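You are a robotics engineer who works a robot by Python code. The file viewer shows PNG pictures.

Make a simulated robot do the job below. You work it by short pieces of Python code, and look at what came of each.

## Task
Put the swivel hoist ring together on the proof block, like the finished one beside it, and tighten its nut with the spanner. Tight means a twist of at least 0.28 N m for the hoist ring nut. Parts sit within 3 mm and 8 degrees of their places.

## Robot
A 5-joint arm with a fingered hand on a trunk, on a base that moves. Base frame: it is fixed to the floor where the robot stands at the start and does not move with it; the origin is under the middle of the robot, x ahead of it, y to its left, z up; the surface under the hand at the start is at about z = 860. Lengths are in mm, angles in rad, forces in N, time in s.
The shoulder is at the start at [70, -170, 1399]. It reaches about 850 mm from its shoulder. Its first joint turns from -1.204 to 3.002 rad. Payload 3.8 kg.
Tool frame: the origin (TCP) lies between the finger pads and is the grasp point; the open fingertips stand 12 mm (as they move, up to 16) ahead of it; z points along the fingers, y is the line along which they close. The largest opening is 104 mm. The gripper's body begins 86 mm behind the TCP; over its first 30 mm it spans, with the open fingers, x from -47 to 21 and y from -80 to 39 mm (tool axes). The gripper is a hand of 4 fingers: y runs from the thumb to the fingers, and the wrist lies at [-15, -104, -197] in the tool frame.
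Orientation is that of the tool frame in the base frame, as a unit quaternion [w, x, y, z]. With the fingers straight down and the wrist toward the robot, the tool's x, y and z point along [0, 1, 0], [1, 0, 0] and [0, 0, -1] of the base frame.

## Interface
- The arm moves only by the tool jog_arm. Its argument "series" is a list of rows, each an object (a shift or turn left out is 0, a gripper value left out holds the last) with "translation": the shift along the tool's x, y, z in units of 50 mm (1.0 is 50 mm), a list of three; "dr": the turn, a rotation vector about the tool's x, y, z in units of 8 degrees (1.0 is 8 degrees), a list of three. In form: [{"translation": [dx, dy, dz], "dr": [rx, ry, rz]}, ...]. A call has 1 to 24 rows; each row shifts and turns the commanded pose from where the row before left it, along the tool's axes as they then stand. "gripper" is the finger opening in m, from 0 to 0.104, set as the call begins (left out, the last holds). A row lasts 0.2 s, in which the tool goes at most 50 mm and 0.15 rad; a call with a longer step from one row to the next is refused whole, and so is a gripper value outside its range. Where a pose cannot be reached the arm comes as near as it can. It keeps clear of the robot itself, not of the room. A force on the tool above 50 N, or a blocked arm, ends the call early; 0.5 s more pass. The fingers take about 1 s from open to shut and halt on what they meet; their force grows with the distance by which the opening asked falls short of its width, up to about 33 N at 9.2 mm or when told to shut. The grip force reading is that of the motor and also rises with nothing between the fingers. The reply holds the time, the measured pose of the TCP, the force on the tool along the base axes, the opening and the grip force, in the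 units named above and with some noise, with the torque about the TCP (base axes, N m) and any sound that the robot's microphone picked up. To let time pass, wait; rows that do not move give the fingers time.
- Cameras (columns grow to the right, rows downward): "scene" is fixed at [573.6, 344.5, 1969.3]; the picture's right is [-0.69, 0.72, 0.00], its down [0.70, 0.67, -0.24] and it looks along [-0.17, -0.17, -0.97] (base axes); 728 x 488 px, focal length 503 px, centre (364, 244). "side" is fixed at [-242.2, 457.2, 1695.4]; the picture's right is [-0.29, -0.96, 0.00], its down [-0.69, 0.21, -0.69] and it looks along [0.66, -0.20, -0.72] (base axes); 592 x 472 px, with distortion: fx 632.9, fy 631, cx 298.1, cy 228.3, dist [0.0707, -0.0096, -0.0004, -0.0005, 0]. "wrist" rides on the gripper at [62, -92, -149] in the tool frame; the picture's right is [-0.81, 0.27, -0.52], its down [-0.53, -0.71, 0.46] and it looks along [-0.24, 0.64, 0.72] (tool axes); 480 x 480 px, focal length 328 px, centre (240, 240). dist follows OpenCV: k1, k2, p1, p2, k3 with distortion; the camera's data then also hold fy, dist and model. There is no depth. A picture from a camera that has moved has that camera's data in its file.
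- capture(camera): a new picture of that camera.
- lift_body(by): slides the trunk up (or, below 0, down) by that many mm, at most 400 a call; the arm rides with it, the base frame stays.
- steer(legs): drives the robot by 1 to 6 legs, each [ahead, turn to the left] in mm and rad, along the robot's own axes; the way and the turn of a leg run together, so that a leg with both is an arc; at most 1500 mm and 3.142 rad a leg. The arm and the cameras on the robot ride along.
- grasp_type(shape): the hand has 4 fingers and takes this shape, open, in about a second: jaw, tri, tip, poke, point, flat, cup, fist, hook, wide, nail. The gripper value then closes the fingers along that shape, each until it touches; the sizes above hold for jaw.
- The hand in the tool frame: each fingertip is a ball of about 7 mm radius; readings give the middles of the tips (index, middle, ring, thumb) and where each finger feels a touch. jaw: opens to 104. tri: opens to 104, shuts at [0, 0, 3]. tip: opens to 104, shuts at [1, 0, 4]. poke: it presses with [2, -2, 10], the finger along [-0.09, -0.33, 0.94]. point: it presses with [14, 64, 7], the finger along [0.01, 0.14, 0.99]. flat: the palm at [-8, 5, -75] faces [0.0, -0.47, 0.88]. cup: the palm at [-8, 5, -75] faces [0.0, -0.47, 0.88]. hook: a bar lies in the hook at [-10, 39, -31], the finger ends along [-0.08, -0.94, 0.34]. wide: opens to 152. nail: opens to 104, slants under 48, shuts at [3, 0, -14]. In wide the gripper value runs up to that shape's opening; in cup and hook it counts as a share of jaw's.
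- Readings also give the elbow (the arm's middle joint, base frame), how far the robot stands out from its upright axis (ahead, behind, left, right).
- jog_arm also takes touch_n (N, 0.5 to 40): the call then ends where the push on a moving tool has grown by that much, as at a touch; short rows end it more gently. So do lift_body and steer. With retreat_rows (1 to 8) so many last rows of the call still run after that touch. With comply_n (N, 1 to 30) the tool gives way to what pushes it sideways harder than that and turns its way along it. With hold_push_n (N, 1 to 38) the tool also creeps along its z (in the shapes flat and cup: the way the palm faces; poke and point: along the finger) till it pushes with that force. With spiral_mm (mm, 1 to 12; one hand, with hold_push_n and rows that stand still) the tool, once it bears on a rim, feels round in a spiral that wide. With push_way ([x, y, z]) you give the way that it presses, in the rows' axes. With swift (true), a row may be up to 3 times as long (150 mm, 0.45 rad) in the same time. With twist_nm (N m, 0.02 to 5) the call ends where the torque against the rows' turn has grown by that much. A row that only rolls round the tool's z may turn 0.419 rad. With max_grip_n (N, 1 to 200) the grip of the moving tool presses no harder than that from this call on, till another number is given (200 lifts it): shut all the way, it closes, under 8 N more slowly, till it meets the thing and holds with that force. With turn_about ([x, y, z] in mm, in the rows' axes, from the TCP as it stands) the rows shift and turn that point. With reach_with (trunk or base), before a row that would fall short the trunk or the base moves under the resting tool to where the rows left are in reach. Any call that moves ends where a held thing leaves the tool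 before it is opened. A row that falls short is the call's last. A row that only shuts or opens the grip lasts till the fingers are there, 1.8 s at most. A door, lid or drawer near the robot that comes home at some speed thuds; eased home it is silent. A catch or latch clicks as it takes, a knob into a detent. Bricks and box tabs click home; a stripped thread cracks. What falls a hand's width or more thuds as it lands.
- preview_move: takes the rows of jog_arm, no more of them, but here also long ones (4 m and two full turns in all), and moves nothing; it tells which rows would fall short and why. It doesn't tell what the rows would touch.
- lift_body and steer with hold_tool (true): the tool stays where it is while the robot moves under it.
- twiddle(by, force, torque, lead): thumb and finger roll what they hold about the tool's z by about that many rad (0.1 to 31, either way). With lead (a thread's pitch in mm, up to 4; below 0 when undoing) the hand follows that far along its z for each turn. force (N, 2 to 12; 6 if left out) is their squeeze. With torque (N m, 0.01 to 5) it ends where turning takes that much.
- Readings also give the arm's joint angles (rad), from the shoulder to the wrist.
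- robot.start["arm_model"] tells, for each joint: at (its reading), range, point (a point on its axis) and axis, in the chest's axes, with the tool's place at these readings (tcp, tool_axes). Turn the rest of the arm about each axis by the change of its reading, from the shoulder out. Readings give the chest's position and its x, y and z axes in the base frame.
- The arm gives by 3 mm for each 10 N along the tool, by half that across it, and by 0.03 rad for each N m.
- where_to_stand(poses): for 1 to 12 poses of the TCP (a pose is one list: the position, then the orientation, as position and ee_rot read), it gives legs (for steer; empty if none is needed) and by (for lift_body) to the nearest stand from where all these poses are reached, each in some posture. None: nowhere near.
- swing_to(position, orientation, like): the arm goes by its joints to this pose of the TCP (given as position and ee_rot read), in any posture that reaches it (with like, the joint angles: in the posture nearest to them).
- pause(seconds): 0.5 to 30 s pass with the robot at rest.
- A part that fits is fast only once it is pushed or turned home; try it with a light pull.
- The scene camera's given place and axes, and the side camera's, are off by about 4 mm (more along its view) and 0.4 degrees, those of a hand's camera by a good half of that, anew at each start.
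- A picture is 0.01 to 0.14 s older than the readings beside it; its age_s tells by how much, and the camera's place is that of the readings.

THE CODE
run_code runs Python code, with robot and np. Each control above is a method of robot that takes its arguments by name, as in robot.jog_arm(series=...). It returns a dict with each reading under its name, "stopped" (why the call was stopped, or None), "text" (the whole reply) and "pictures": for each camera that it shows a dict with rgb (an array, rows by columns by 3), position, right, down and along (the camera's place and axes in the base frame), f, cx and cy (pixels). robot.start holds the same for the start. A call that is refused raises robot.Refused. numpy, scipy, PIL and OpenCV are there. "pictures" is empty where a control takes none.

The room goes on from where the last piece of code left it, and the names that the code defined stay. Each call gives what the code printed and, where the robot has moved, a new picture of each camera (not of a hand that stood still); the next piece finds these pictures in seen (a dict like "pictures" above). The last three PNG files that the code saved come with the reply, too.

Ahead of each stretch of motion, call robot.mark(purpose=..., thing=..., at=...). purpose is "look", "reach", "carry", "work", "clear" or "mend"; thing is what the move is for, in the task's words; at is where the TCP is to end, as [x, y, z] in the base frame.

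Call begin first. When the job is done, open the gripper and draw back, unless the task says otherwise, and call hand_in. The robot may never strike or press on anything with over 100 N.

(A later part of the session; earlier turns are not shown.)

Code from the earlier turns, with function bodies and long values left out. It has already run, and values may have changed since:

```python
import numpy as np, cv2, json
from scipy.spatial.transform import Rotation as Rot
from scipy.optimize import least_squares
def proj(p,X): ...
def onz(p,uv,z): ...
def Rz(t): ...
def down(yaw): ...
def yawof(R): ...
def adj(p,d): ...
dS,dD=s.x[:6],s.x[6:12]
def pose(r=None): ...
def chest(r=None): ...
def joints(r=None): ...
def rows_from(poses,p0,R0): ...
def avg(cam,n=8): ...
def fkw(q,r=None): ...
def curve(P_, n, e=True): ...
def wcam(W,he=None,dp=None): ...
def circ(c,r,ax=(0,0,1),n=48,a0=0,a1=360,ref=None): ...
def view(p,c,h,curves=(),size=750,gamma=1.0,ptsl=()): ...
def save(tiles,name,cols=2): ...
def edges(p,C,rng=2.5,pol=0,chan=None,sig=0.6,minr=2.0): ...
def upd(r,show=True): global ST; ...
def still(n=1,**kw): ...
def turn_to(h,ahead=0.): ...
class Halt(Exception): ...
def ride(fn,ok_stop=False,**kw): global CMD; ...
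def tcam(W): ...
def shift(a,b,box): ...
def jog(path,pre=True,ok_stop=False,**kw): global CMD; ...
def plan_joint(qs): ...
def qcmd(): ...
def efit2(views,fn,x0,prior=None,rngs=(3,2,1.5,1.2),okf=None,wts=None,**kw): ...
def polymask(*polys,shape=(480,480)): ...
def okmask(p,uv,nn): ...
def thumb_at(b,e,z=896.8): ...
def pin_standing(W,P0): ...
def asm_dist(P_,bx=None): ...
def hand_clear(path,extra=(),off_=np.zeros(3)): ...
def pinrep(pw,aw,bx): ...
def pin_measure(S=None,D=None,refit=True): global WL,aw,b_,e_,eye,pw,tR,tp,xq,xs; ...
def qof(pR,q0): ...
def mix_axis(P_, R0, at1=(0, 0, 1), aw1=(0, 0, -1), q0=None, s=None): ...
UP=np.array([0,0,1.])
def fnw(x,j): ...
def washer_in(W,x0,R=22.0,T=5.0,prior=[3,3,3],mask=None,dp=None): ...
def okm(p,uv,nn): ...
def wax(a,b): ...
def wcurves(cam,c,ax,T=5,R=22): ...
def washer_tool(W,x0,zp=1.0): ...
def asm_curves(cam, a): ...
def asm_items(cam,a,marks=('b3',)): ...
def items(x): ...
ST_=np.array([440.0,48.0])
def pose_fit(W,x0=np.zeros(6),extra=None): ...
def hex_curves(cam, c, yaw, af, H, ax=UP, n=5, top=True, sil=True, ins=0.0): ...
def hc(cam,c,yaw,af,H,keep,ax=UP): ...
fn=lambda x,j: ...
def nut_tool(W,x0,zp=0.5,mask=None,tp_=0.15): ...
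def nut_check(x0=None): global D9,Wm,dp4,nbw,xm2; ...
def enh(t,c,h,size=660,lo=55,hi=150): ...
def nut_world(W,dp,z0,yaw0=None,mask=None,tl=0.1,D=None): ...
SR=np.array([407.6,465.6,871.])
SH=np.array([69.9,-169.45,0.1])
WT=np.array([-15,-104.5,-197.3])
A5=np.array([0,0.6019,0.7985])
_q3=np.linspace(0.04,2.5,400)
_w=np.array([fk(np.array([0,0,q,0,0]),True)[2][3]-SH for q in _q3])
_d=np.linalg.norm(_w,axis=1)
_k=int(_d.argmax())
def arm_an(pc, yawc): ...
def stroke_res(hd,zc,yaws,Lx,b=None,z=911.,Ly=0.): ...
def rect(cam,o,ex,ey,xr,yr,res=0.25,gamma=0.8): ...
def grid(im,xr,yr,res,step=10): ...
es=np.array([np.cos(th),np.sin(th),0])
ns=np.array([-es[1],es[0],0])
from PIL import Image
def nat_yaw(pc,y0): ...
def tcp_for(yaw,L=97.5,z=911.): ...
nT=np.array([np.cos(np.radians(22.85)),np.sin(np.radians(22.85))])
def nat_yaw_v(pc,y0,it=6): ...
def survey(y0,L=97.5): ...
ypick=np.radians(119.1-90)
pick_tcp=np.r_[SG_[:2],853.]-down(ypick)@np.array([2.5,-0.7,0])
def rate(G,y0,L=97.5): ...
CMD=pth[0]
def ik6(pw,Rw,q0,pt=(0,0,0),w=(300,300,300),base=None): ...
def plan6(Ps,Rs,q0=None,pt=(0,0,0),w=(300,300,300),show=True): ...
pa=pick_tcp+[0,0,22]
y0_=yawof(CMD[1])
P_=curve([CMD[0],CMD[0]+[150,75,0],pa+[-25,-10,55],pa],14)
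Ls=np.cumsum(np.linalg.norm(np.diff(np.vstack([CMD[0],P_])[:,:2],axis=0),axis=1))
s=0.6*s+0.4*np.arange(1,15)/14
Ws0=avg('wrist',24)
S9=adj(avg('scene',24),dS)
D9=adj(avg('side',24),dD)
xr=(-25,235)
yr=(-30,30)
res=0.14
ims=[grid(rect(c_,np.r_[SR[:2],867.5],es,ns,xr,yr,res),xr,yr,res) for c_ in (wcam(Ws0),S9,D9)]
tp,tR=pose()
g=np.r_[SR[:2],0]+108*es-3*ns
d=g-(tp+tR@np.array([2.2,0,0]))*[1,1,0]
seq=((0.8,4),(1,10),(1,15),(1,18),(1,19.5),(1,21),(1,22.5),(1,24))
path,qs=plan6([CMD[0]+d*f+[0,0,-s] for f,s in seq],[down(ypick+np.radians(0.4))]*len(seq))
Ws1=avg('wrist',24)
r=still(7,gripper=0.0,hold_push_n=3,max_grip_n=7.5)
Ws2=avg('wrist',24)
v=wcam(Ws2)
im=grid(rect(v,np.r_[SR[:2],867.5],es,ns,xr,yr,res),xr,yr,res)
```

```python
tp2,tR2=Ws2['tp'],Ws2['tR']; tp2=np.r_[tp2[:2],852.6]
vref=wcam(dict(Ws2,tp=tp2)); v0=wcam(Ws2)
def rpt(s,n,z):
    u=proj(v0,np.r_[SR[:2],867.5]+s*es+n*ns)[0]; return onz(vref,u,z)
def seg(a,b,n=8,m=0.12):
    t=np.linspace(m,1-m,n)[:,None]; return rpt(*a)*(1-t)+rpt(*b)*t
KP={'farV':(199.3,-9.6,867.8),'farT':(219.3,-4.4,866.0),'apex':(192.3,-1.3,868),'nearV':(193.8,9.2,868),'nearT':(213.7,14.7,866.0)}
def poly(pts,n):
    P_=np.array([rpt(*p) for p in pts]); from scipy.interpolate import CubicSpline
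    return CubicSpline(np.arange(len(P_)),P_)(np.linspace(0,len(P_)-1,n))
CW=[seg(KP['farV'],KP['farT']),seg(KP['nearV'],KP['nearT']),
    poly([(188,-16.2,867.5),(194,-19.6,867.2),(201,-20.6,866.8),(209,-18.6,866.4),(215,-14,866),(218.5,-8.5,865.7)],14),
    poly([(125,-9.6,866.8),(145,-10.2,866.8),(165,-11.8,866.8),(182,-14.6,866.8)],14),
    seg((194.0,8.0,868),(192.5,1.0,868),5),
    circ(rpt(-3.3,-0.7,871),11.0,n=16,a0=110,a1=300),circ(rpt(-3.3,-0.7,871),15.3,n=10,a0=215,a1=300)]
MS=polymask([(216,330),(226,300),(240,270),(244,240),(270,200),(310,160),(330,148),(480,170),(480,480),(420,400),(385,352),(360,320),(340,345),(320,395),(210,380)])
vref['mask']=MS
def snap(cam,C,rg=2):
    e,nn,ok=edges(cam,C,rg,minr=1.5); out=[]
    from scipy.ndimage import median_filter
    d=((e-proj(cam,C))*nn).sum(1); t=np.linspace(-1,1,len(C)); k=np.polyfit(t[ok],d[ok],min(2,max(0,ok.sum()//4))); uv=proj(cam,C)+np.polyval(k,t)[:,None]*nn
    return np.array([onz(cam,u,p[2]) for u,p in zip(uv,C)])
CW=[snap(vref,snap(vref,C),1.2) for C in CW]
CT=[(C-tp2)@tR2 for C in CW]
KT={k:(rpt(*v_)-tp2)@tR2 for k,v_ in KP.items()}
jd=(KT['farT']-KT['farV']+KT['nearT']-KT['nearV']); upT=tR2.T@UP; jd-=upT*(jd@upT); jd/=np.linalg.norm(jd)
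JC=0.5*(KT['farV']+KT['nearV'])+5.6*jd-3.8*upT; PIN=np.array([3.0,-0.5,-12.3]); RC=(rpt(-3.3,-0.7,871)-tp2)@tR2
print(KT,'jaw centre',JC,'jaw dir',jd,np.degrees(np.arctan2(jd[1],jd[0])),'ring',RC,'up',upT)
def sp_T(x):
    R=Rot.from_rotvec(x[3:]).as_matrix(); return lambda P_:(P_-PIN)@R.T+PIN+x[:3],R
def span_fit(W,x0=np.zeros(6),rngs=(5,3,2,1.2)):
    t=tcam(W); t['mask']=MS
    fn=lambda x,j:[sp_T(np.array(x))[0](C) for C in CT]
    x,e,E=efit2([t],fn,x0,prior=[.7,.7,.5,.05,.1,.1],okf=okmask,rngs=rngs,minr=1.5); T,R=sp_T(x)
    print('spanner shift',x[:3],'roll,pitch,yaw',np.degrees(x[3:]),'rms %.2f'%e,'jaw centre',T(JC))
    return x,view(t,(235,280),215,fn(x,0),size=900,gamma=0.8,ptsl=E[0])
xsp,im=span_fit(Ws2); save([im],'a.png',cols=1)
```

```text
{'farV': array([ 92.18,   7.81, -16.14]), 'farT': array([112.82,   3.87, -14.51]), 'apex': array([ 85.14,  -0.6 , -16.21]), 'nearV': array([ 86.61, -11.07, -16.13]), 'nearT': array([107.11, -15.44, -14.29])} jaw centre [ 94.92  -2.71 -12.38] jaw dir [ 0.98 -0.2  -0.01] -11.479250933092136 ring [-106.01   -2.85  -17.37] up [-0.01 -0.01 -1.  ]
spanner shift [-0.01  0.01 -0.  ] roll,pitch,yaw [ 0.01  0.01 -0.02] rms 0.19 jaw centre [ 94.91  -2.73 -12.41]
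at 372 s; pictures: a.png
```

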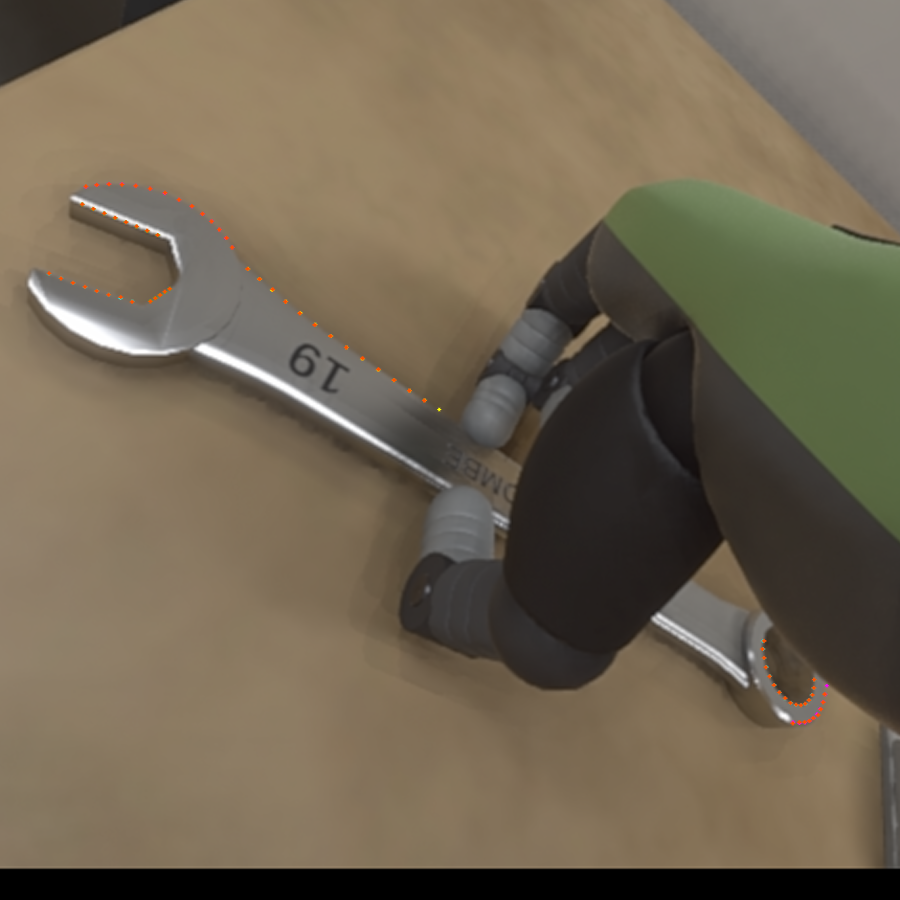

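```python
KP={'farV':(199.3,-9.6,866.8),'farT':(219.3,-4.4,866.5),'apex':(192.3,-1.3,866.8),'nearV':(193.8,9.2,866.8),'nearT':(213.7,14.7,866.5)}
zz=[866.6,866.6,866.3,866.3,866.8,871,870.7]
CW=[np.array([onz(vref,u,z) for u in proj(vref,C)]) for C,z in zip(CW,zz)]
CT=[(C-tp2)@tR2 for C in CW]; KT={k:(rpt(*v_)-tp2)@tR2 for k,v_ in KP.items()}
jd=(KT['farT']-KT['farV']+KT['nearT']-KT['nearV']); jd-=upT*(jd@upT); jd/=np.linalg.norm(jd)
JC=0.5*(KT['farV']+KT['nearV'])+5.6*jd-3.4*upT; print(JC,np.degrees(np.arctan2(jd[1],jd[0])))
PLACE=(CMD[0].copy(),CMD[1].copy(),chest(),tp2.copy(),tR2.copy())
q_,e,d=ik6(np.r_[CMD[0][:2],852.0],CMD[1],qcmd()); CMD=plan_joint([q_])[0]; Rp=down(ypick+np.radians(0.4))
robot.mark(purpose='carry',thing='spanner',at=[473.0,-41.0,908.0])
path,qs=plan6([CMD[0]+[0,0,s] for s in (0,0,2,5,9)],[Rp]*5)
r=jog(path+[path[-1]]*3,max_grip_n=10)
Ws3=avg('wrist',24); xsp,im=span_fit(Ws3); save([im],'a.png',cols=1)
```

```text
[ 95.08  -2.26 -11.69] -14.555565646977206
orient. resid [[0.1, 0.1, -0.0], [0.1, 0.1, -0.0], [0.0, 0.0, -0.0], [-0.2, -0.1, 0.1], [-0.4, -0.2, 0.1]]
clock: 373.4 | position: [356.7, 559.3, 859.8] | force: [0.2, 0.0, -2.0] | mean force: [-0.1, -0.19, -1.64] | ft_torque: [0.02, 0.0, -0.02] | grip_width: 13.4 | gripper_force: 4.8 | fingertips: [[3.6, 12.9, -13.8], [-8.0, -3.5, -53.9], [-26.1, -6.8, -60.4], [2.2, -16.2, -13.7]] | touch: [[2.5, 8.5, -13.3], -, -, [3.0, -11.5, -8.5]] | joint angles: [0.284, 0.658, 0.0, 0.878, 0.0, -1.059, 1.311]
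   cmd [360.13 561.56 861.  ] fk [358.88 560.06 861.34] yaw 29.1
spanner shift [-0.13 -1.76 -0.33] roll,pitch,yaw [-3.46  0.81 -0.3 ] rms 0.45 jaw centre [ 94.94  -4.51 -13.2 ]
at 373 s; pictures: scene, wrist, side, a.png
```

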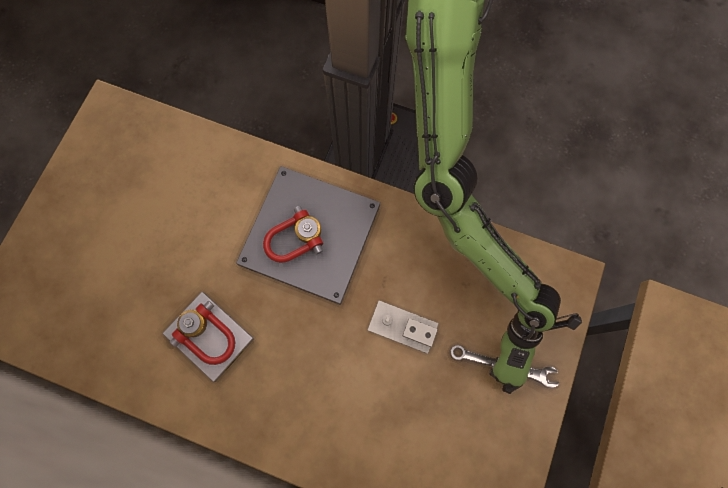

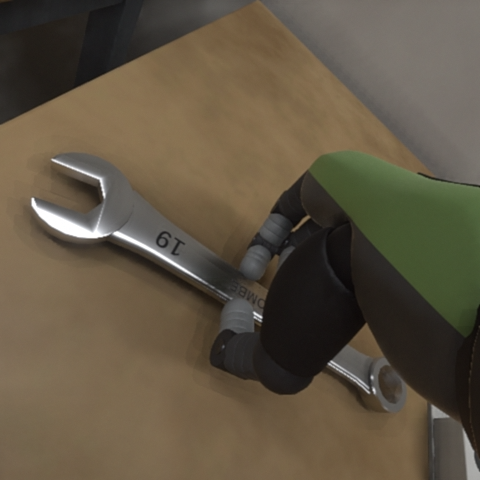

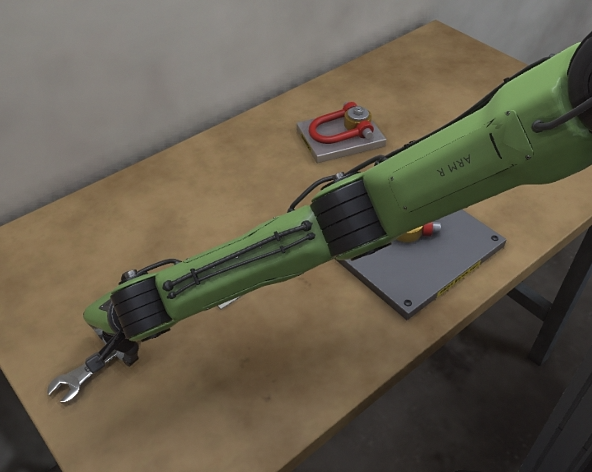

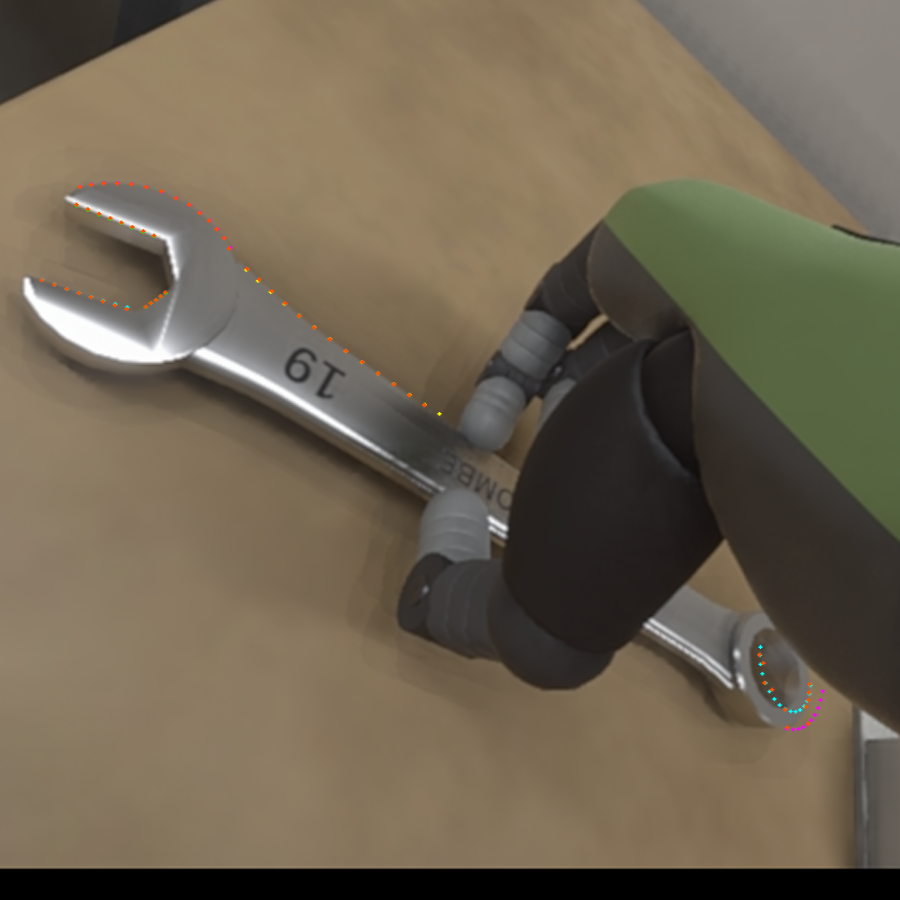

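```python
def span_fit(W,x0=np.zeros(6),rngs=(4,3,2,1.2),starts=None,show=True):
    t=tcam(W); t['mask']=MS
    fn=lambda x,j:[sp_T(np.array(x))[0](C) for C in CT]; best=None
    for s0 in ([x0] if starts is None else starts):
        x,e,E=efit2([t],fn,s0,prior=[1,1,1,.2,.1,.1],okf=okmask,rngs=rngs,minr=1.5); sc=e/len(E[0])
        if starts is not None and show: print(np.round(x[:3],1),np.degrees(x[3:]).round(1),round(e,2),len(E[0]))
        if best is None or sc<best[0]: best=(sc,x,e,E)
    sc,x,e,E=best; T,R=sp_T(x)
    print('spanner shift',x[:3],'roll,pitch,yaw',np.degrees(x[3:]),'rms %.2f'%e,'jaw centre',T(JC),'ring',T(RC))
    return x,view(t,(235,280),215,fn(x,0),size=900,gamma=0.8,ptsl=E[0])
st=[np.r_[0,-1,1.5,np.radians([ro,pi,0])] for ro in (-5,-12) for pi in (0,1.5,3)]
xsp,im=span_fit(Ws3,starts=st); tp,tR=pose(); T,R=sp_T(xsp); print('world jaw',tp+tR@T(JC),'ring top',tp+tR@T(RC))
t3=tcam(Ws3); t2=tcam(Ws2)
save([im,np.vstack([view(t2,(245,290),40,[],size=450,gamma=0.7),view(t3,(245,290),40,[],size=450,gamma=0.7)]).repeat(2,axis=1)[:, ::1][:, :900]],'a.png',cols=2) if False else save([im],'a.png',cols=1)
save([view(t2,(245,290),45,[],size=700,gamma=0.7),view(t3,(245,290),45,[],size=700,gamma=0.7)],'b.png',cols=2)
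```

```text
[ 0.3 -0.5  2.1] [-5.3  1.1 -0.1] 0.37 73
[ 0.3 -0.5  2.1] [-5.3  1.1 -0.1] 0.38 73
[ 0.3 -0.5  2.1] [-5.3  1.1 -0.1] 0.38 73
[ 0.3 -0.5  2.1] [-5.3  1.1 -0.1] 0.38 73
[ 0.3 -0.5  2.1] [-5.3  1.1 -0.1] 0.38 73
[0.8 0.1 5.3] [-7.   1.8  0.5] 0.54 55
spanner shift [ 0.27 -0.51  2.09] roll,pitch,yaw [-5.28  1.08 -0.11] rms 0.37 jaw centre [ 95.34  -2.96 -11.17] ring [-105.82   -3.5   -13.  ]
world jaw [307.68 641.34 869.26] ring top [404.93 465.32 874.68]
at 373 s; pictures: a.png, b.png
```

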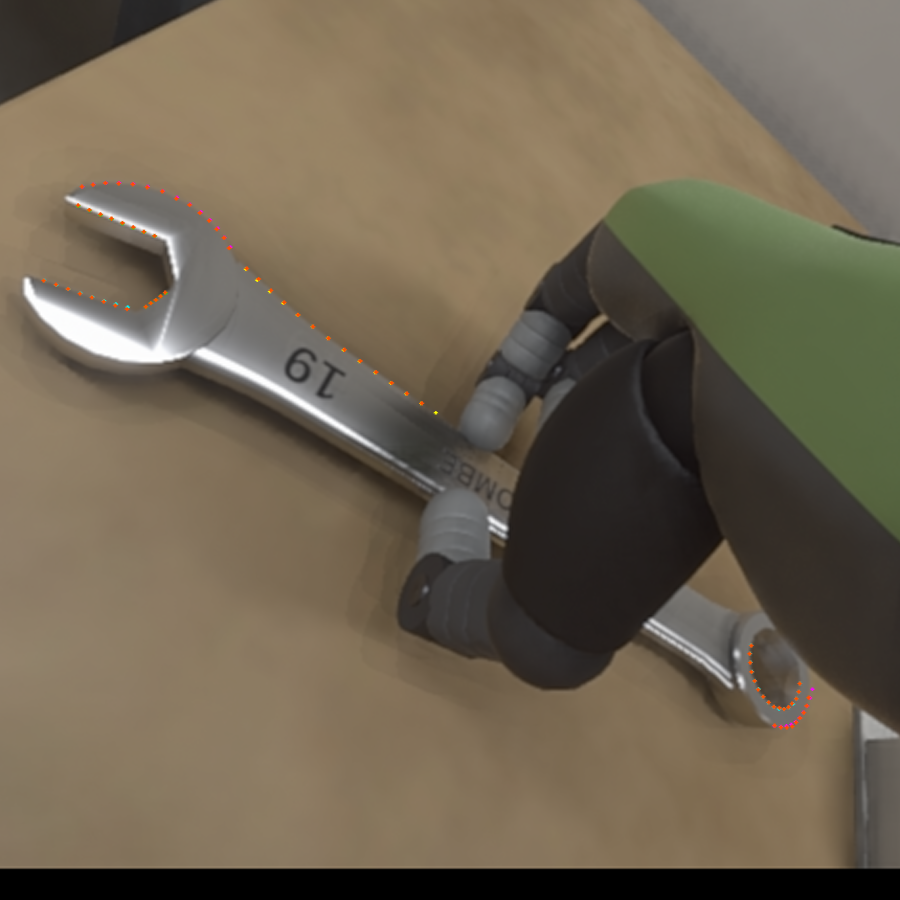

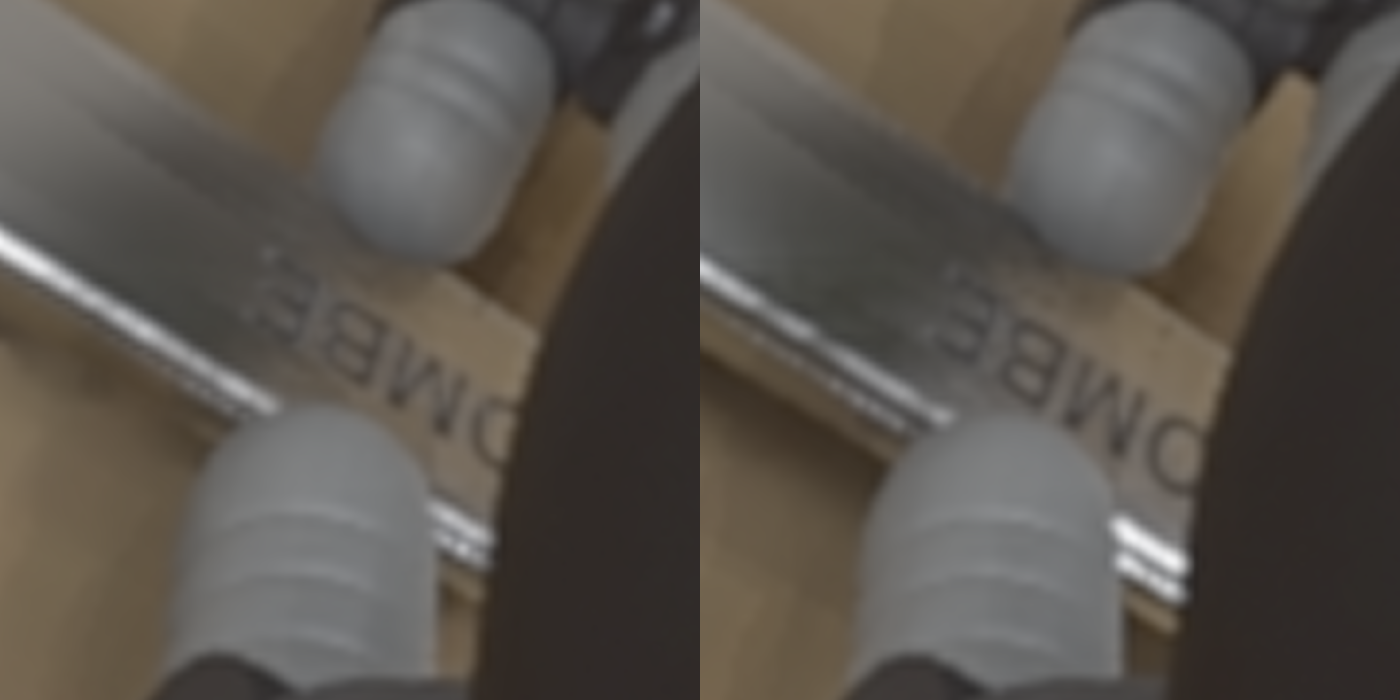

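```python
r=upd(robot.pause(seconds=1.5))
Ws4=avg('wrist',24); xsp,im=span_fit(Ws4,xsp); print(shift(Ws3,Ws4,(150,226,192,258)))
```

```text
clock: 374.9 | position: [356.8, 559.5, 859.8] | force: [-0.5, -0.2, -1.6] | mean force: [0.04, 0.02, -1.7] | ft_torque: [0.03, 0.0, 0.01] | grip_width: 13.4 | gripper_force: 5.3 | fingertips: [[3.6, 12.9, -13.8], [-8.0, -3.5, -53.9], [-26.1, -6.8, -60.4], [2.2, -16.2, -13.7]] | touch: [[2.4, 8.5, -12.9], -, -, [3.7, -11.5, -9.4]] | joint angles: [0.284, 0.658, 0.0, 0.878, 0.0, -1.058, 1.311]
spanner shift [ 0.3  -0.37  2.2 ] roll,pitch,yaw [-5.43  1.01 -0.12] rms 0.36 jaw centre [ 95.37  -2.83 -10.94] ring [-105.79   -3.37  -13.01]
[ 0.02 -0.02]
at 375 s; pictures: scene, wrist, side
```

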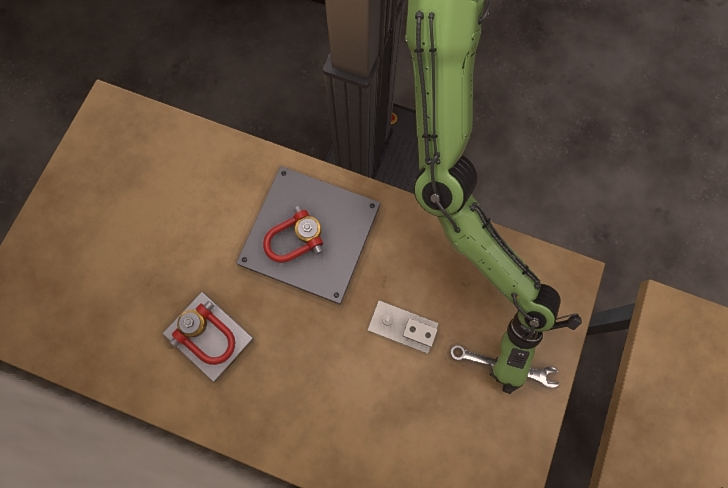

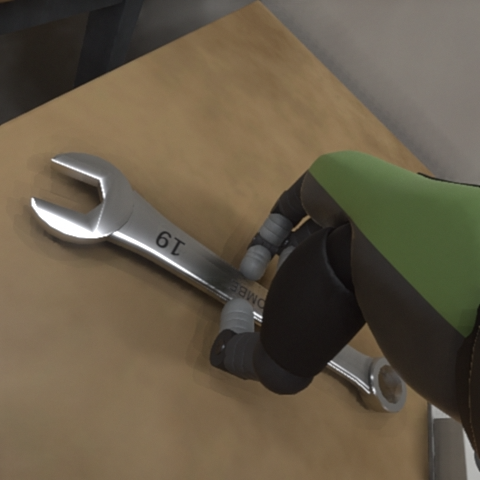

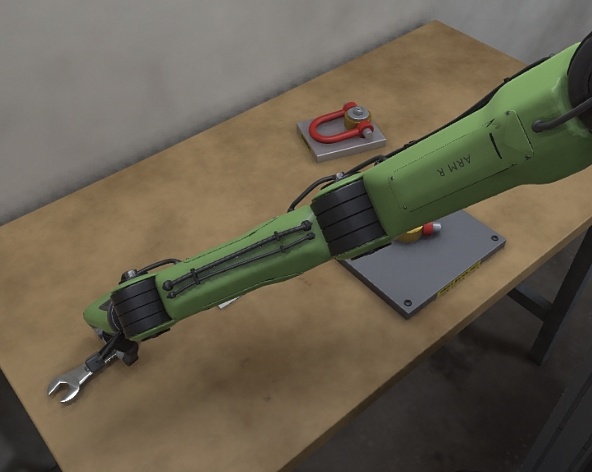

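```python
def sp_frame(x):
    T,R=sp_T(x); j=R@jd; u=R@upT; return T(JC),np.stack([j,np.cross(u,j),u],1)   # jaw centre, axes (jaw dir, left, up) in the tool frame
def tool_for(psi,back=0.,dz=0.,x=None,side=0.):
    jc,F=sp_frame(xsp if x is None else x); Rw=Rz(psi)@F.T; p=np.r_[ST_,ZJ+dz]-back*Rz(psi)[:,0]+side*Rz(psi)[:,1]; return p-Rw@jc,Rw,p
ZJ=919.6
def arm_anR(pc,Rc):
    w=pc+Rc@WT; d=w-SH; L=np.linalg.norm(d,axis=-1)
    q3=np.interp(L,_d[_k:][::-1],_q3[_k:][::-1],left=np.nan,right=np.nan); a=np.interp(q3,_q3,_w[:,0]); b=np.interp(q3,_q3,_w[:,2])
    q2=np.arcsin(d[...,1]/b); q1=np.arctan2(d[...,2],d[...,0])-np.arctan2(b*np.cos(q2),a); q1=(q1+np.pi)%(2*np.pi)-np.pi
    n=np.stack([np.sin(q2)*np.sin(q1),np.cos(q2),-np.sin(q2)*np.cos(q1)],-1)
    return q1,q2,q3,np.degrees(np.arcsin((n*(Rc@A5)).sum(-1)))
def rateR(G,psi0,dls=(0,7,15,22,30,37,45)):
    c,s=np.cos(G[:,2]),np.sin(G[:,2]); Rb=np.zeros((len(G),3,3)); Rb[:,0,0]=c;Rb[:,0,1]=s;Rb[:,1,0]=-s;Rb[:,1,1]=c;Rb[:,2,2]=1; R_=[];Q=[]
    for dl in dls:
        p,Rw,_=tool_for(np.radians(psi0-dl)); o=arm_anR((Rb@(p-np.c_[G[:,:2],G[:,3]])[...,None])[...,0],Rb@Rw); R_.append(o[3]); Q.append(np.stack(o[:3],1))
    R_=np.array(R_).T; Q=np.array(Q).transpose(1,0,2)
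    return np.isfinite(R_).all(1)&(Q[...,0].min(1)>-1.02)&(Q[...,2].max(1)<2.38),R_,Q
print(tool_for(np.radians(125))[:2],np.degrees(yawof(tool_for(np.radians(125))[1])))
cP,hP=chest(); rows=[]
with np.errstate(all='ignore'):
  for zc in (1407,1390,1425,1440,1460):
    LL,HH=[a.ravel() for a in np.meshgrid(np.arange(-400,-40,3.),np.radians(np.arange(60,120,0.3)))]
    ch=LL*np.sinc((HH-hP)/2/np.pi); G=np.c_[cP[0]+ch*np.cos((HH+hP)/2),cP[1]+ch*np.sin((HH+hP)/2),HH,np.full(len(LL),zc)]
    ok,R_,Q=rateR(G,125); k=np.where(ok,np.abs(R_).max(1)+1.5*np.abs(R_[:,0]),99); j=k.argmin(); rows.append([k[j],zc,LL[j],*G[j,:2],np.degrees(HH[j]),*R_[j,::2],*Q[j,0],*Q[j,-1]])
print(np.array(rows).round(2))
```

```text
(array([474.9 , -41.06, 911.03]), array([[-0.35,  0.93, -0.09],
       [ 0.94,  0.34, -0.06],
       [-0.03, -0.1 , -0.99]])) 20.225590633362646
[[  11.51 1407.    -43.    -21.87 -118.94   72.9     3.15    6.31    6.61    4.83   -1.02    1.25    2.06   -0.64    0.7     2.19]
 [  16.28 1390.    -46.    -22.53 -121.81   70.8     4.99    8.64    8.02    4.75   -1.02    1.35    2.1    -0.59    0.69    2.23]
 [   7.21 1425.    -43.    -20.87 -118.99   75.6     1.35    4.14    5.19    4.78   -1.02    1.16    2.     -0.68    0.69    2.14]
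 [   4.5  1440.    -43.    -20.09 -119.01   77.7     0.06    2.51    3.93    4.42   -1.01    1.09    1.95   -0.71    0.68    2.09]
 [   1.81 1460.    -43.    -20.09 -119.01   77.7     0.07    0.95    1.49    1.71   -0.93    0.97    1.88   -0.68    0.62    2.02]]
at 375 s; pictures: none, as the robot has not moved
```

```python
rows=[]
with np.errstate(all='ignore'):
  for zc in (1455,1462,1470,1477,1484):
    LL,HH=[a.ravel() for a in np.meshgrid(np.arange(-250,40,3.),np.radians(np.arange(55,110,0.2)))]
    ch=LL*np.sinc((HH-hP)/2/np.pi); G=np.c_[cP[0]+ch*np.cos((HH+hP)/2),cP[1]+ch*np.sin((HH+hP)/2),HH,np.full(len(LL),zc)]
    ok,R_,Q=rateR(G,125); k=np.where(ok,np.abs(R_).max(1)+1.5*np.abs(R_[:,0]),99); j=k.argmin(); rows.append([k[j],zc,LL[j],*G[j,:2],np.degrees(HH[j]),*R_[j,::2],*Q[j,0],*Q[j,-1]])
rows=np.array(rows); print(rows.round(2))
for row in rows[[2,3]]:
    base=(np.r_[row[3:5],row[1]],np.radians(row[5])); q=np.array([-0.9,0.95,1.85,-1.0,2.2])
    for back,dz,dl in ((45,30,0),(32,0,0),(15,0,0),(0,0,0),(0,0,15),(0,0,30),(0,0,45),(0,0,60),(32,0,30),(32,0,45)):
        p,Rw,pj=tool_for(np.radians(125-dl),back,dz); q,e,d=ik6(pj,Rw,q,pt=sp_frame(xsp)[0],base=base); print(back,dz,dl,q,e.round(1),round(d,2))
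```

```text
[[   0.44 1455.     -1.    -24.16  -77.88   71.4    -0.05    0.28    0.28   -0.22   -0.93    1.      1.89   -0.7     0.62    2.05]
 [   0.26 1462.    -16.    -23.24  -92.55   73.6    -0.02    0.15    0.11   -0.24   -0.91    0.96    1.87   -0.69    0.61    2.02]
 [   0.08 1470.    -37.    -21.02 -113.13   76.6    -0.      0.06    0.04   -0.05   -0.88    0.92    1.85   -0.67    0.59    1.98]
 [   0.12 1477.    -55.    -18.33 -130.76   79.      0.03   -0.04   -0.07    0.01   -0.86    0.89    1.82   -0.65    0.57    1.95]
 [   0.17 1484.    -73.    -14.89 -148.35   81.4     0.     -0.16   -0.17    0.11   -0.84    0.86    1.8    -0.62    0.56    1.92]]
45 30 0 [-1.15  1.23  1.93 -0.89  2.13] [ 0.4 -3.3  3.3] 0.09
32 0 0 [-0.97  1.01  1.8  -0.77  1.84] [ 0.8 -0.3  0.1] 0.0
15 0 0 [-0.92  0.96  1.82 -0.82  1.78] [ 0.3 -0.1  0. ] 0.0
0 0 0 [-0.88  0.92  1.85 -0.86  1.73] [-0.  0.  0.] 0.0
0 0 15 [-0.84  0.82  1.92 -1.1   1.85] [-0.  0. -0.] 0.0
0 0 30 [-0.76  0.7   1.96 -1.32  1.96] [-0.  0. -0.] 0.0
0 0 45 [-0.67  0.59  1.98 -1.54  2.08] [ 0. -0.  0.] 0.0
0 0 60 [-0.56  0.49  1.97 -1.72  2.22] [-0.2  0.1 -0. ] 0.0
32 0 30 [-0.87  0.76  1.97 -1.25  2.05] [ 0. -0.  0.] 0.0
32 0 45 [-0.77  0.62  2.01 -1.48  2.15] [ 0.1 -0.   0. ] 0.0
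45 30 0 [-1.14  1.2   1.87 -0.79  2.12] [ 1.8 -1.2  0.6] 0.01
32 0 0 [-0.94  0.96  1.78 -0.78  1.83] [ 0.6 -0.2  0. ] 0.0
15 0 0 [-0.9   0.92  1.8  -0.83  1.78] [ 0.2 -0.1  0. ] 0.0
0 0 0 [-0.86  0.89  1.82 -0.88  1.73] [-0.  0.  0.] 0.0
0 0 15 [-0.81  0.79  1.89 -1.11  1.86] [ 0. -0.  0.] 0.0
0 0 30 [-0.74  0.68  1.93 -1.33  1.97] [ 0. -0.  0.] 0.0
0 0 45 [-0.65  0.57  1.95 -1.54  2.1 ] [-0.  0. -0.] 0.0
0 0 60 [-0.54  0.48  1.93 -1.72  2.24] [-0.4  0.2 -0. ] 0.0
32 0 30 [-0.84  0.73  1.94 -1.26  2.06] [ 0.1 -0.   0. ] 0.0
32 0 45 [-0.75  0.6   1.98 -1.48  2.16] [ 0.1 -0.   0. ] 0.0
at 375 s; pictures: none, as the robot has not moved
```

```python
r=ride(robot.lift_body,by=float(1477-chest()[0][2]))
Ws5=avg('wrist',10); xs5,im=span_fit(Ws5,xsp)
if np.abs(np.degrees(xs5[3:]-xsp[3:])).max()>2.5: raise Halt('spanner moved')
r=turn_to(np.radians(79.0),-55.)
Ws6=avg('wrist',16); xs6,im=span_fit(Ws6,xs5); save([im],'a.png',cols=1)
```

```text
clock: 376.3 | position: [357.1, 558.9, 930.9] | force: [-1.3, -0.7, -1.5] | ft_torque: [0.01, 0.0, 0.03] | grip_width: 13.4 | gripper_force: 5.0 | fingertips: [[3.6, 12.9, -13.8], [-8.0, -3.5, -53.9], [-26.1, -6.8, -60.4], [2.2, -16.2, -13.7]] | touch: [[2.9, 9.3, -13.1], -, -, [2.8, -11.0, -9.8]] | joint angles: [0.283, 0.658, 0.0, 0.878, 0.0, -1.058, 1.311]
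   chest [ -25.4  -76.3 1476.6] heading 113.45 cmd [358.93 562.16 930.6 ] fk [357.89 560.43 930.62]
spanner shift [-0.02 -1.29  1.42] roll,pitch,yaw [-3.75  1.62 -0.44] rms 0.41 jaw centre [ 95.02  -4.3  -12.73] ring [-106.15   -3.51  -12.74]
clock: 378.7 | position: [657.5, 174.4, 932.2] | force: [0.6, 0.2, -1.9] | ft_torque: [-0.01, -0.01, 0.04] | grip_width: 13.3 | gripper_force: 5.7 | fingertips: [[3.6, 12.9, -13.8], [-8.0, -3.5, -53.9], [-26.1, -6.8, -60.4], [1.4, -15.4, -14.5]] | touch: [[2.5, 8.2, -12.2], -, -, [2.5, -10.6, -7.4]] | joint angles: [0.283, 0.658, 0.0, 0.883, 0.0, -1.063, 1.311]
   chest [ -19.6 -132.2 1476.9] heading 78.80 cmd [659.58 174.48 930.9 ] fk [657.28 174.51 931.96]
spanner shift [-2.59 -3.42  0.35] roll,pitch,yaw [-1.32  4.34 -1.04] rms 0.55 jaw centre [ 92.22  -7.42 -18.24] ring [-108.7    -4.3    -8.73]
at 379 s; pictures: scene, wrist, side, a.png
```

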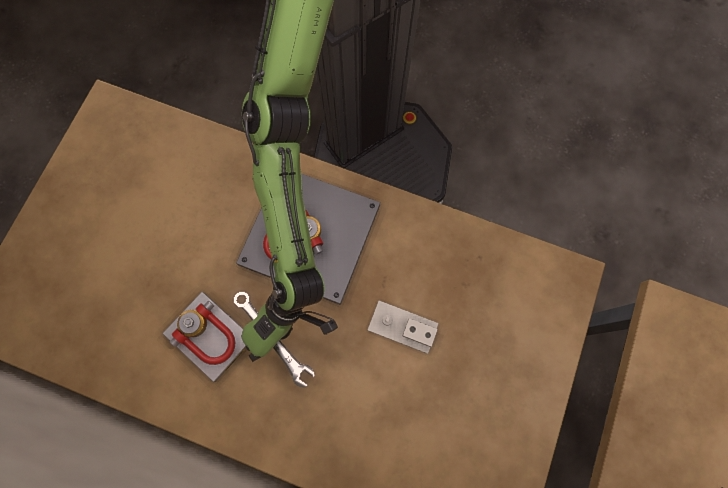

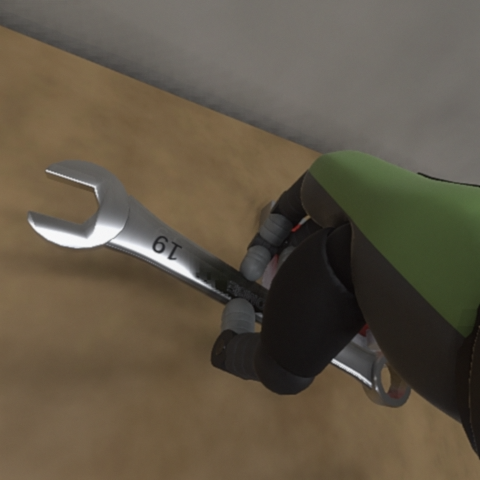

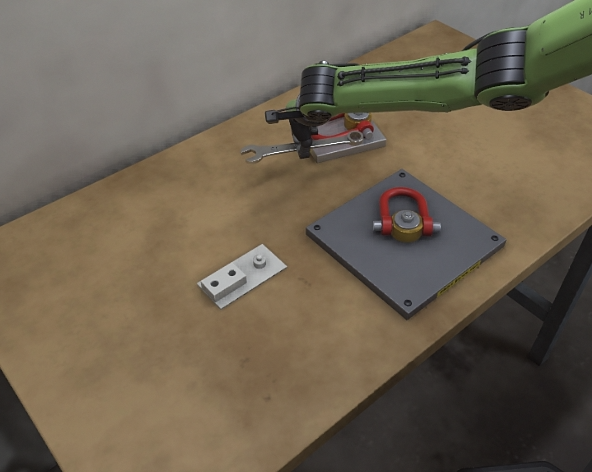

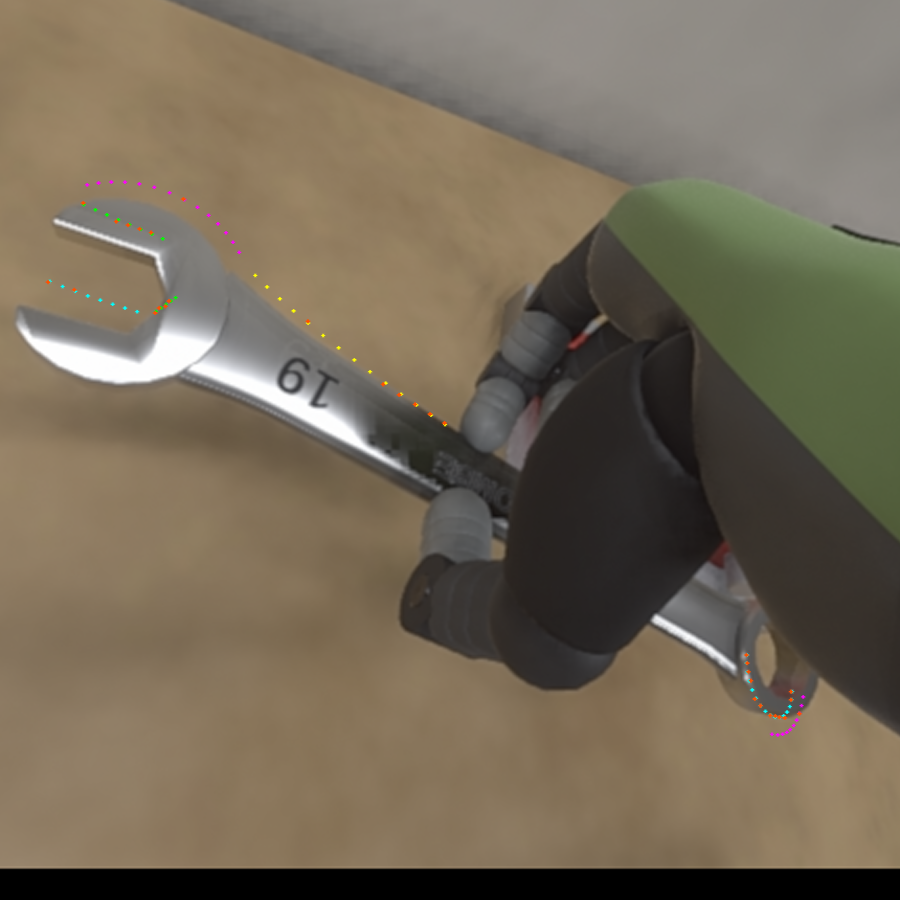

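```python
def span_init(W,pix):
    t=tcam(W); P_=np.array([KT[k] if k in KT else RC for k in pix]); U=np.array([np.array([235,280])+np.array(v_)*430/900-215 for v_ in pix.values()]); wt=np.array([0.3 if k=='ring' else 1 for k in pix])[:,None]
    f=lambda x:np.r_[((proj(t,sp_T(x)[0](P_))-U)*wt).ravel(),(x[:3]-[0.3,-0.5,2])/1.0]
    s=least_squares(f,np.zeros(6)); print('init',s.x[:3],np.degrees(s.x[3:]),np.abs(s.fun).max()); return s.x
x0=span_init(Ws6,{'farT':(55,221),'farV':(157,255),'apex':(167,298),'nearV':(126,335),'nearT':(22,308),'ring':(774,658)})
xs6,im=span_fit(Ws6,x0,rngs=(3,2,1.2)); t6=tcam(Ws6); D9=adj(avg('side',24),dD); S9=adj(avg('scene',24),dS); tp,tR=pose()
cs=[tp+sp_T(xs6)[0](C)@tR.T for C in CT]
save([im],'a.png',cols=1)
save([view(t6,(245,290),45,[],size=660,gamma=0.7),view(D9,proj(D9,tp+[0,0,10])[0],68,cs,size=660,gamma=0.8),view(S9,proj(S9,tp+[0,0,10])[0],58,cs,size=660)],'b.png',cols=3)
```

```text
init [ 0.06 -0.57  2.88] [-17.03  -0.72  -1.84] 2.0938170827818112
spanner shift [ 0.04 -0.85  2.87] roll,pitch,yaw [-12.58  -0.64  -1.93] rms 0.41 jaw centre [94.99 -5.89 -7.09] ring [-105.95   -1.23  -15.48]
at 379 s; pictures: a.png, b.png
```

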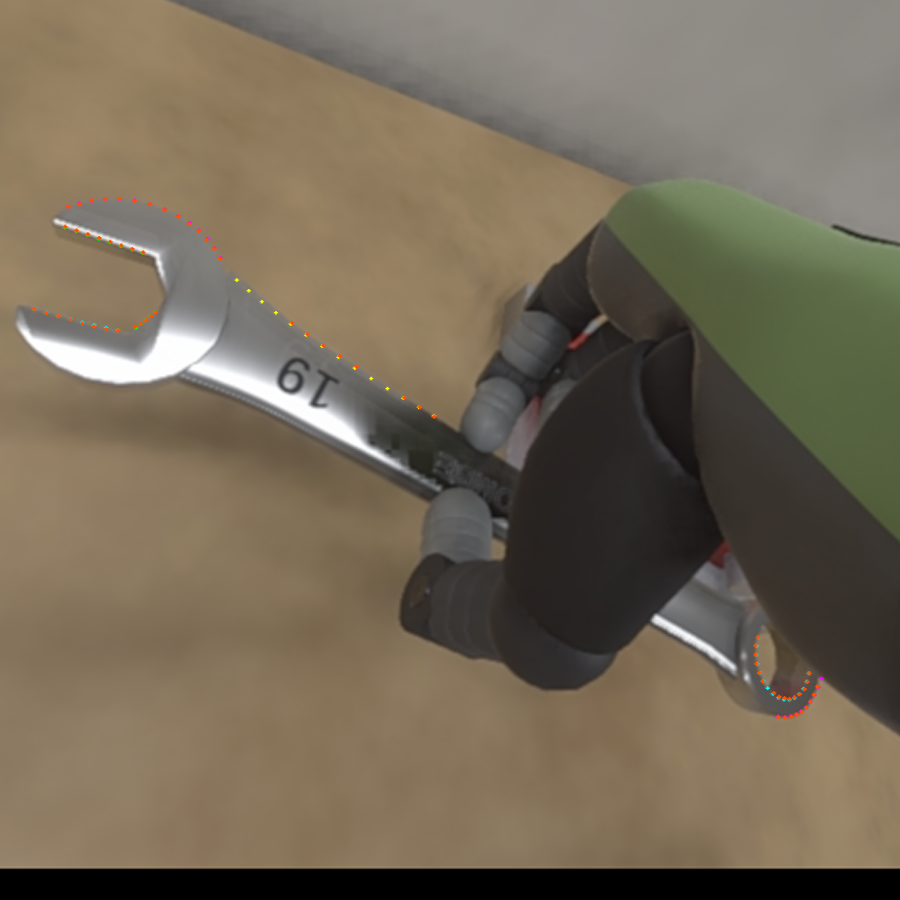

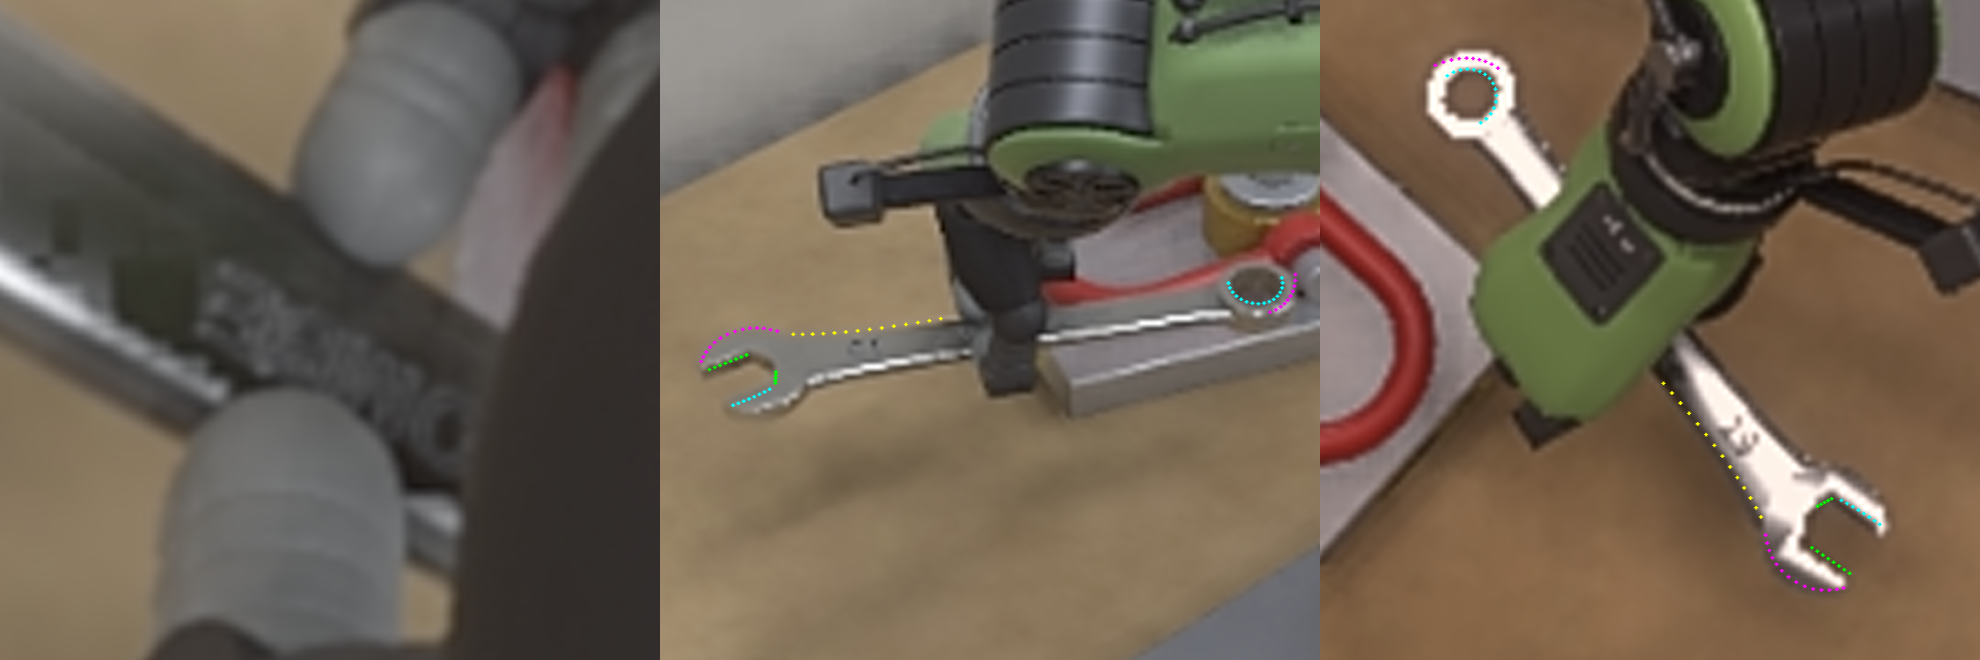

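```python
xsp=xs6.copy(); xsp[3]=np.radians(-14); cP2,hP2=chest(); rows=[]
print(np.degrees(yawof(tool_for(np.radians(125))[1])))
with np.errstate(all='ignore'):
  for zc in (1477,1486):
    for Lr in (0,20,40,60,80,100,120,140,160):
        HH=np.radians(np.arange(30,100,0.2)); LL=np.full(len(HH),float(Lr))
        ch=LL*np.sinc((HH-hP2)/2/np.pi); G=np.c_[cP2[0]+ch*np.cos((HH+hP2)/2),cP2[1]+ch*np.sin((HH+hP2)/2),HH,np.full(len(LL),zc)]
        ok,R_,Q=rateR(G,125); k=np.where(ok,np.abs(R_).max(1)+1.5*np.abs(R_[:,0]),99); j=k.argmin(); rows.append([k[j],zc,LL[j],*G[j,:2],G[j,:2]@nT,np.degrees(HH[j]),*R_[j,::2],*Q[j,0],*Q[j,-1]])
  print(np.array(rows).round(2)); print(rateR(np.array([[cP2[0],cP2[1],hP2,cP2[2]]]),125)[1])
```

```text
18.4150063605002
[[  26.12 1477.      0.    -19.6  -132.2   -69.4    36.2     0.02   -8.54  -17.47  -26.09    0.04    0.13    1.59   -0.08   -0.11    1.72]
 [  24.11 1477.     20.    -16.3  -112.48  -58.7    82.2     6.97    8.84   11.25   13.65   -1.02    1.04    1.78   -0.85    0.78    1.97]
 [  21.23 1477.     40.    -12.1   -92.91  -47.23   79.6     6.32    7.77    9.75   11.75   -1.02    1.03    1.8    -0.85    0.75    1.98]
 [  18.23 1477.     60.     -7.12  -73.51  -35.11   77.2     5.54    6.62    8.26    9.92   -1.02    1.02    1.81   -0.87    0.74    2.  ]
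 [  15.45 1477.     80.     -1.2   -54.36  -22.21   74.6     4.92    5.59    6.81    8.06   -1.02    1.      1.83   -0.88    0.71    2.01]
 [  12.75 1477.    100.      5.6   -35.49   -8.62   72.      4.34    4.58    5.38    6.24   -1.02    0.99    1.84   -0.89    0.69    2.02]
 [  10.12 1477.    120.     13.24  -16.92    5.63   69.4     3.78    3.6     3.99    4.46   -1.02    0.98    1.86   -0.9     0.67    2.04]
 [   8.11 1477.    140.     21.73    1.29   20.53   66.8     3.24    2.65    2.65    2.73   -1.02    0.96    1.87   -0.91    0.65    2.05]
 [   7.24 1477.    160.     31.3    19.02   36.23   64.      2.9     1.83    1.37    1.     -1.02    0.95    1.88   -0.92    0.62    2.06]
 [  25.43 1486.      0.    -19.6  -132.2   -69.4    86.4     6.94    9.11   11.97   15.01   -1.02    1.01    1.73   -0.85    0.78    1.92]
 [  22.56 1486.     20.    -16.58 -112.44  -58.94   83.8     6.27    8.04   10.49   13.15   -1.02    1.      1.75   -0.86    0.76    1.93]
 [  19.57 1486.     40.    -12.72  -92.8   -47.76   81.4     5.49    6.9     9.01   11.34   -1.02    0.99    1.76   -0.87    0.74    1.95]
 [  16.79 1486.     60.     -7.94  -73.34  -35.8    78.8     4.86    5.87    7.57    9.51   -1.02    0.98    1.77   -0.88    0.72    1.96]
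 [  14.07 1486.     80.     -2.28  -54.1   -23.11   76.2     4.25    4.86    6.16    7.7    -1.02    0.97    1.79   -0.89    0.7     1.98]
 [  11.43 1486.    100.      4.25  -35.12   -9.72   73.6     3.67    3.87    4.77    5.92   -1.02    0.96    1.8    -0.9     0.68    1.99]
 [   8.86 1486.    120.     11.64  -16.43    4.35   71.      3.12    2.92    3.43    4.18   -1.02    0.95    1.82   -0.91    0.66    2.  ]
 [   6.85 1486.    140.     20.11    1.84   19.25   68.2     2.74    2.09    2.14    2.45   -1.02    0.93    1.83   -0.92    0.64    2.01]
 [   5.63 1486.    160.     29.21   19.8    34.61   65.6     2.25    1.21    0.88    0.82   -1.02    0.92    1.84   -0.93    0.62    2.02]]
[[11.83 11.83 12.02 12.27 12.55 12.75 12.94]]
at 379 s; pictures: none, as the robot has not moved
```

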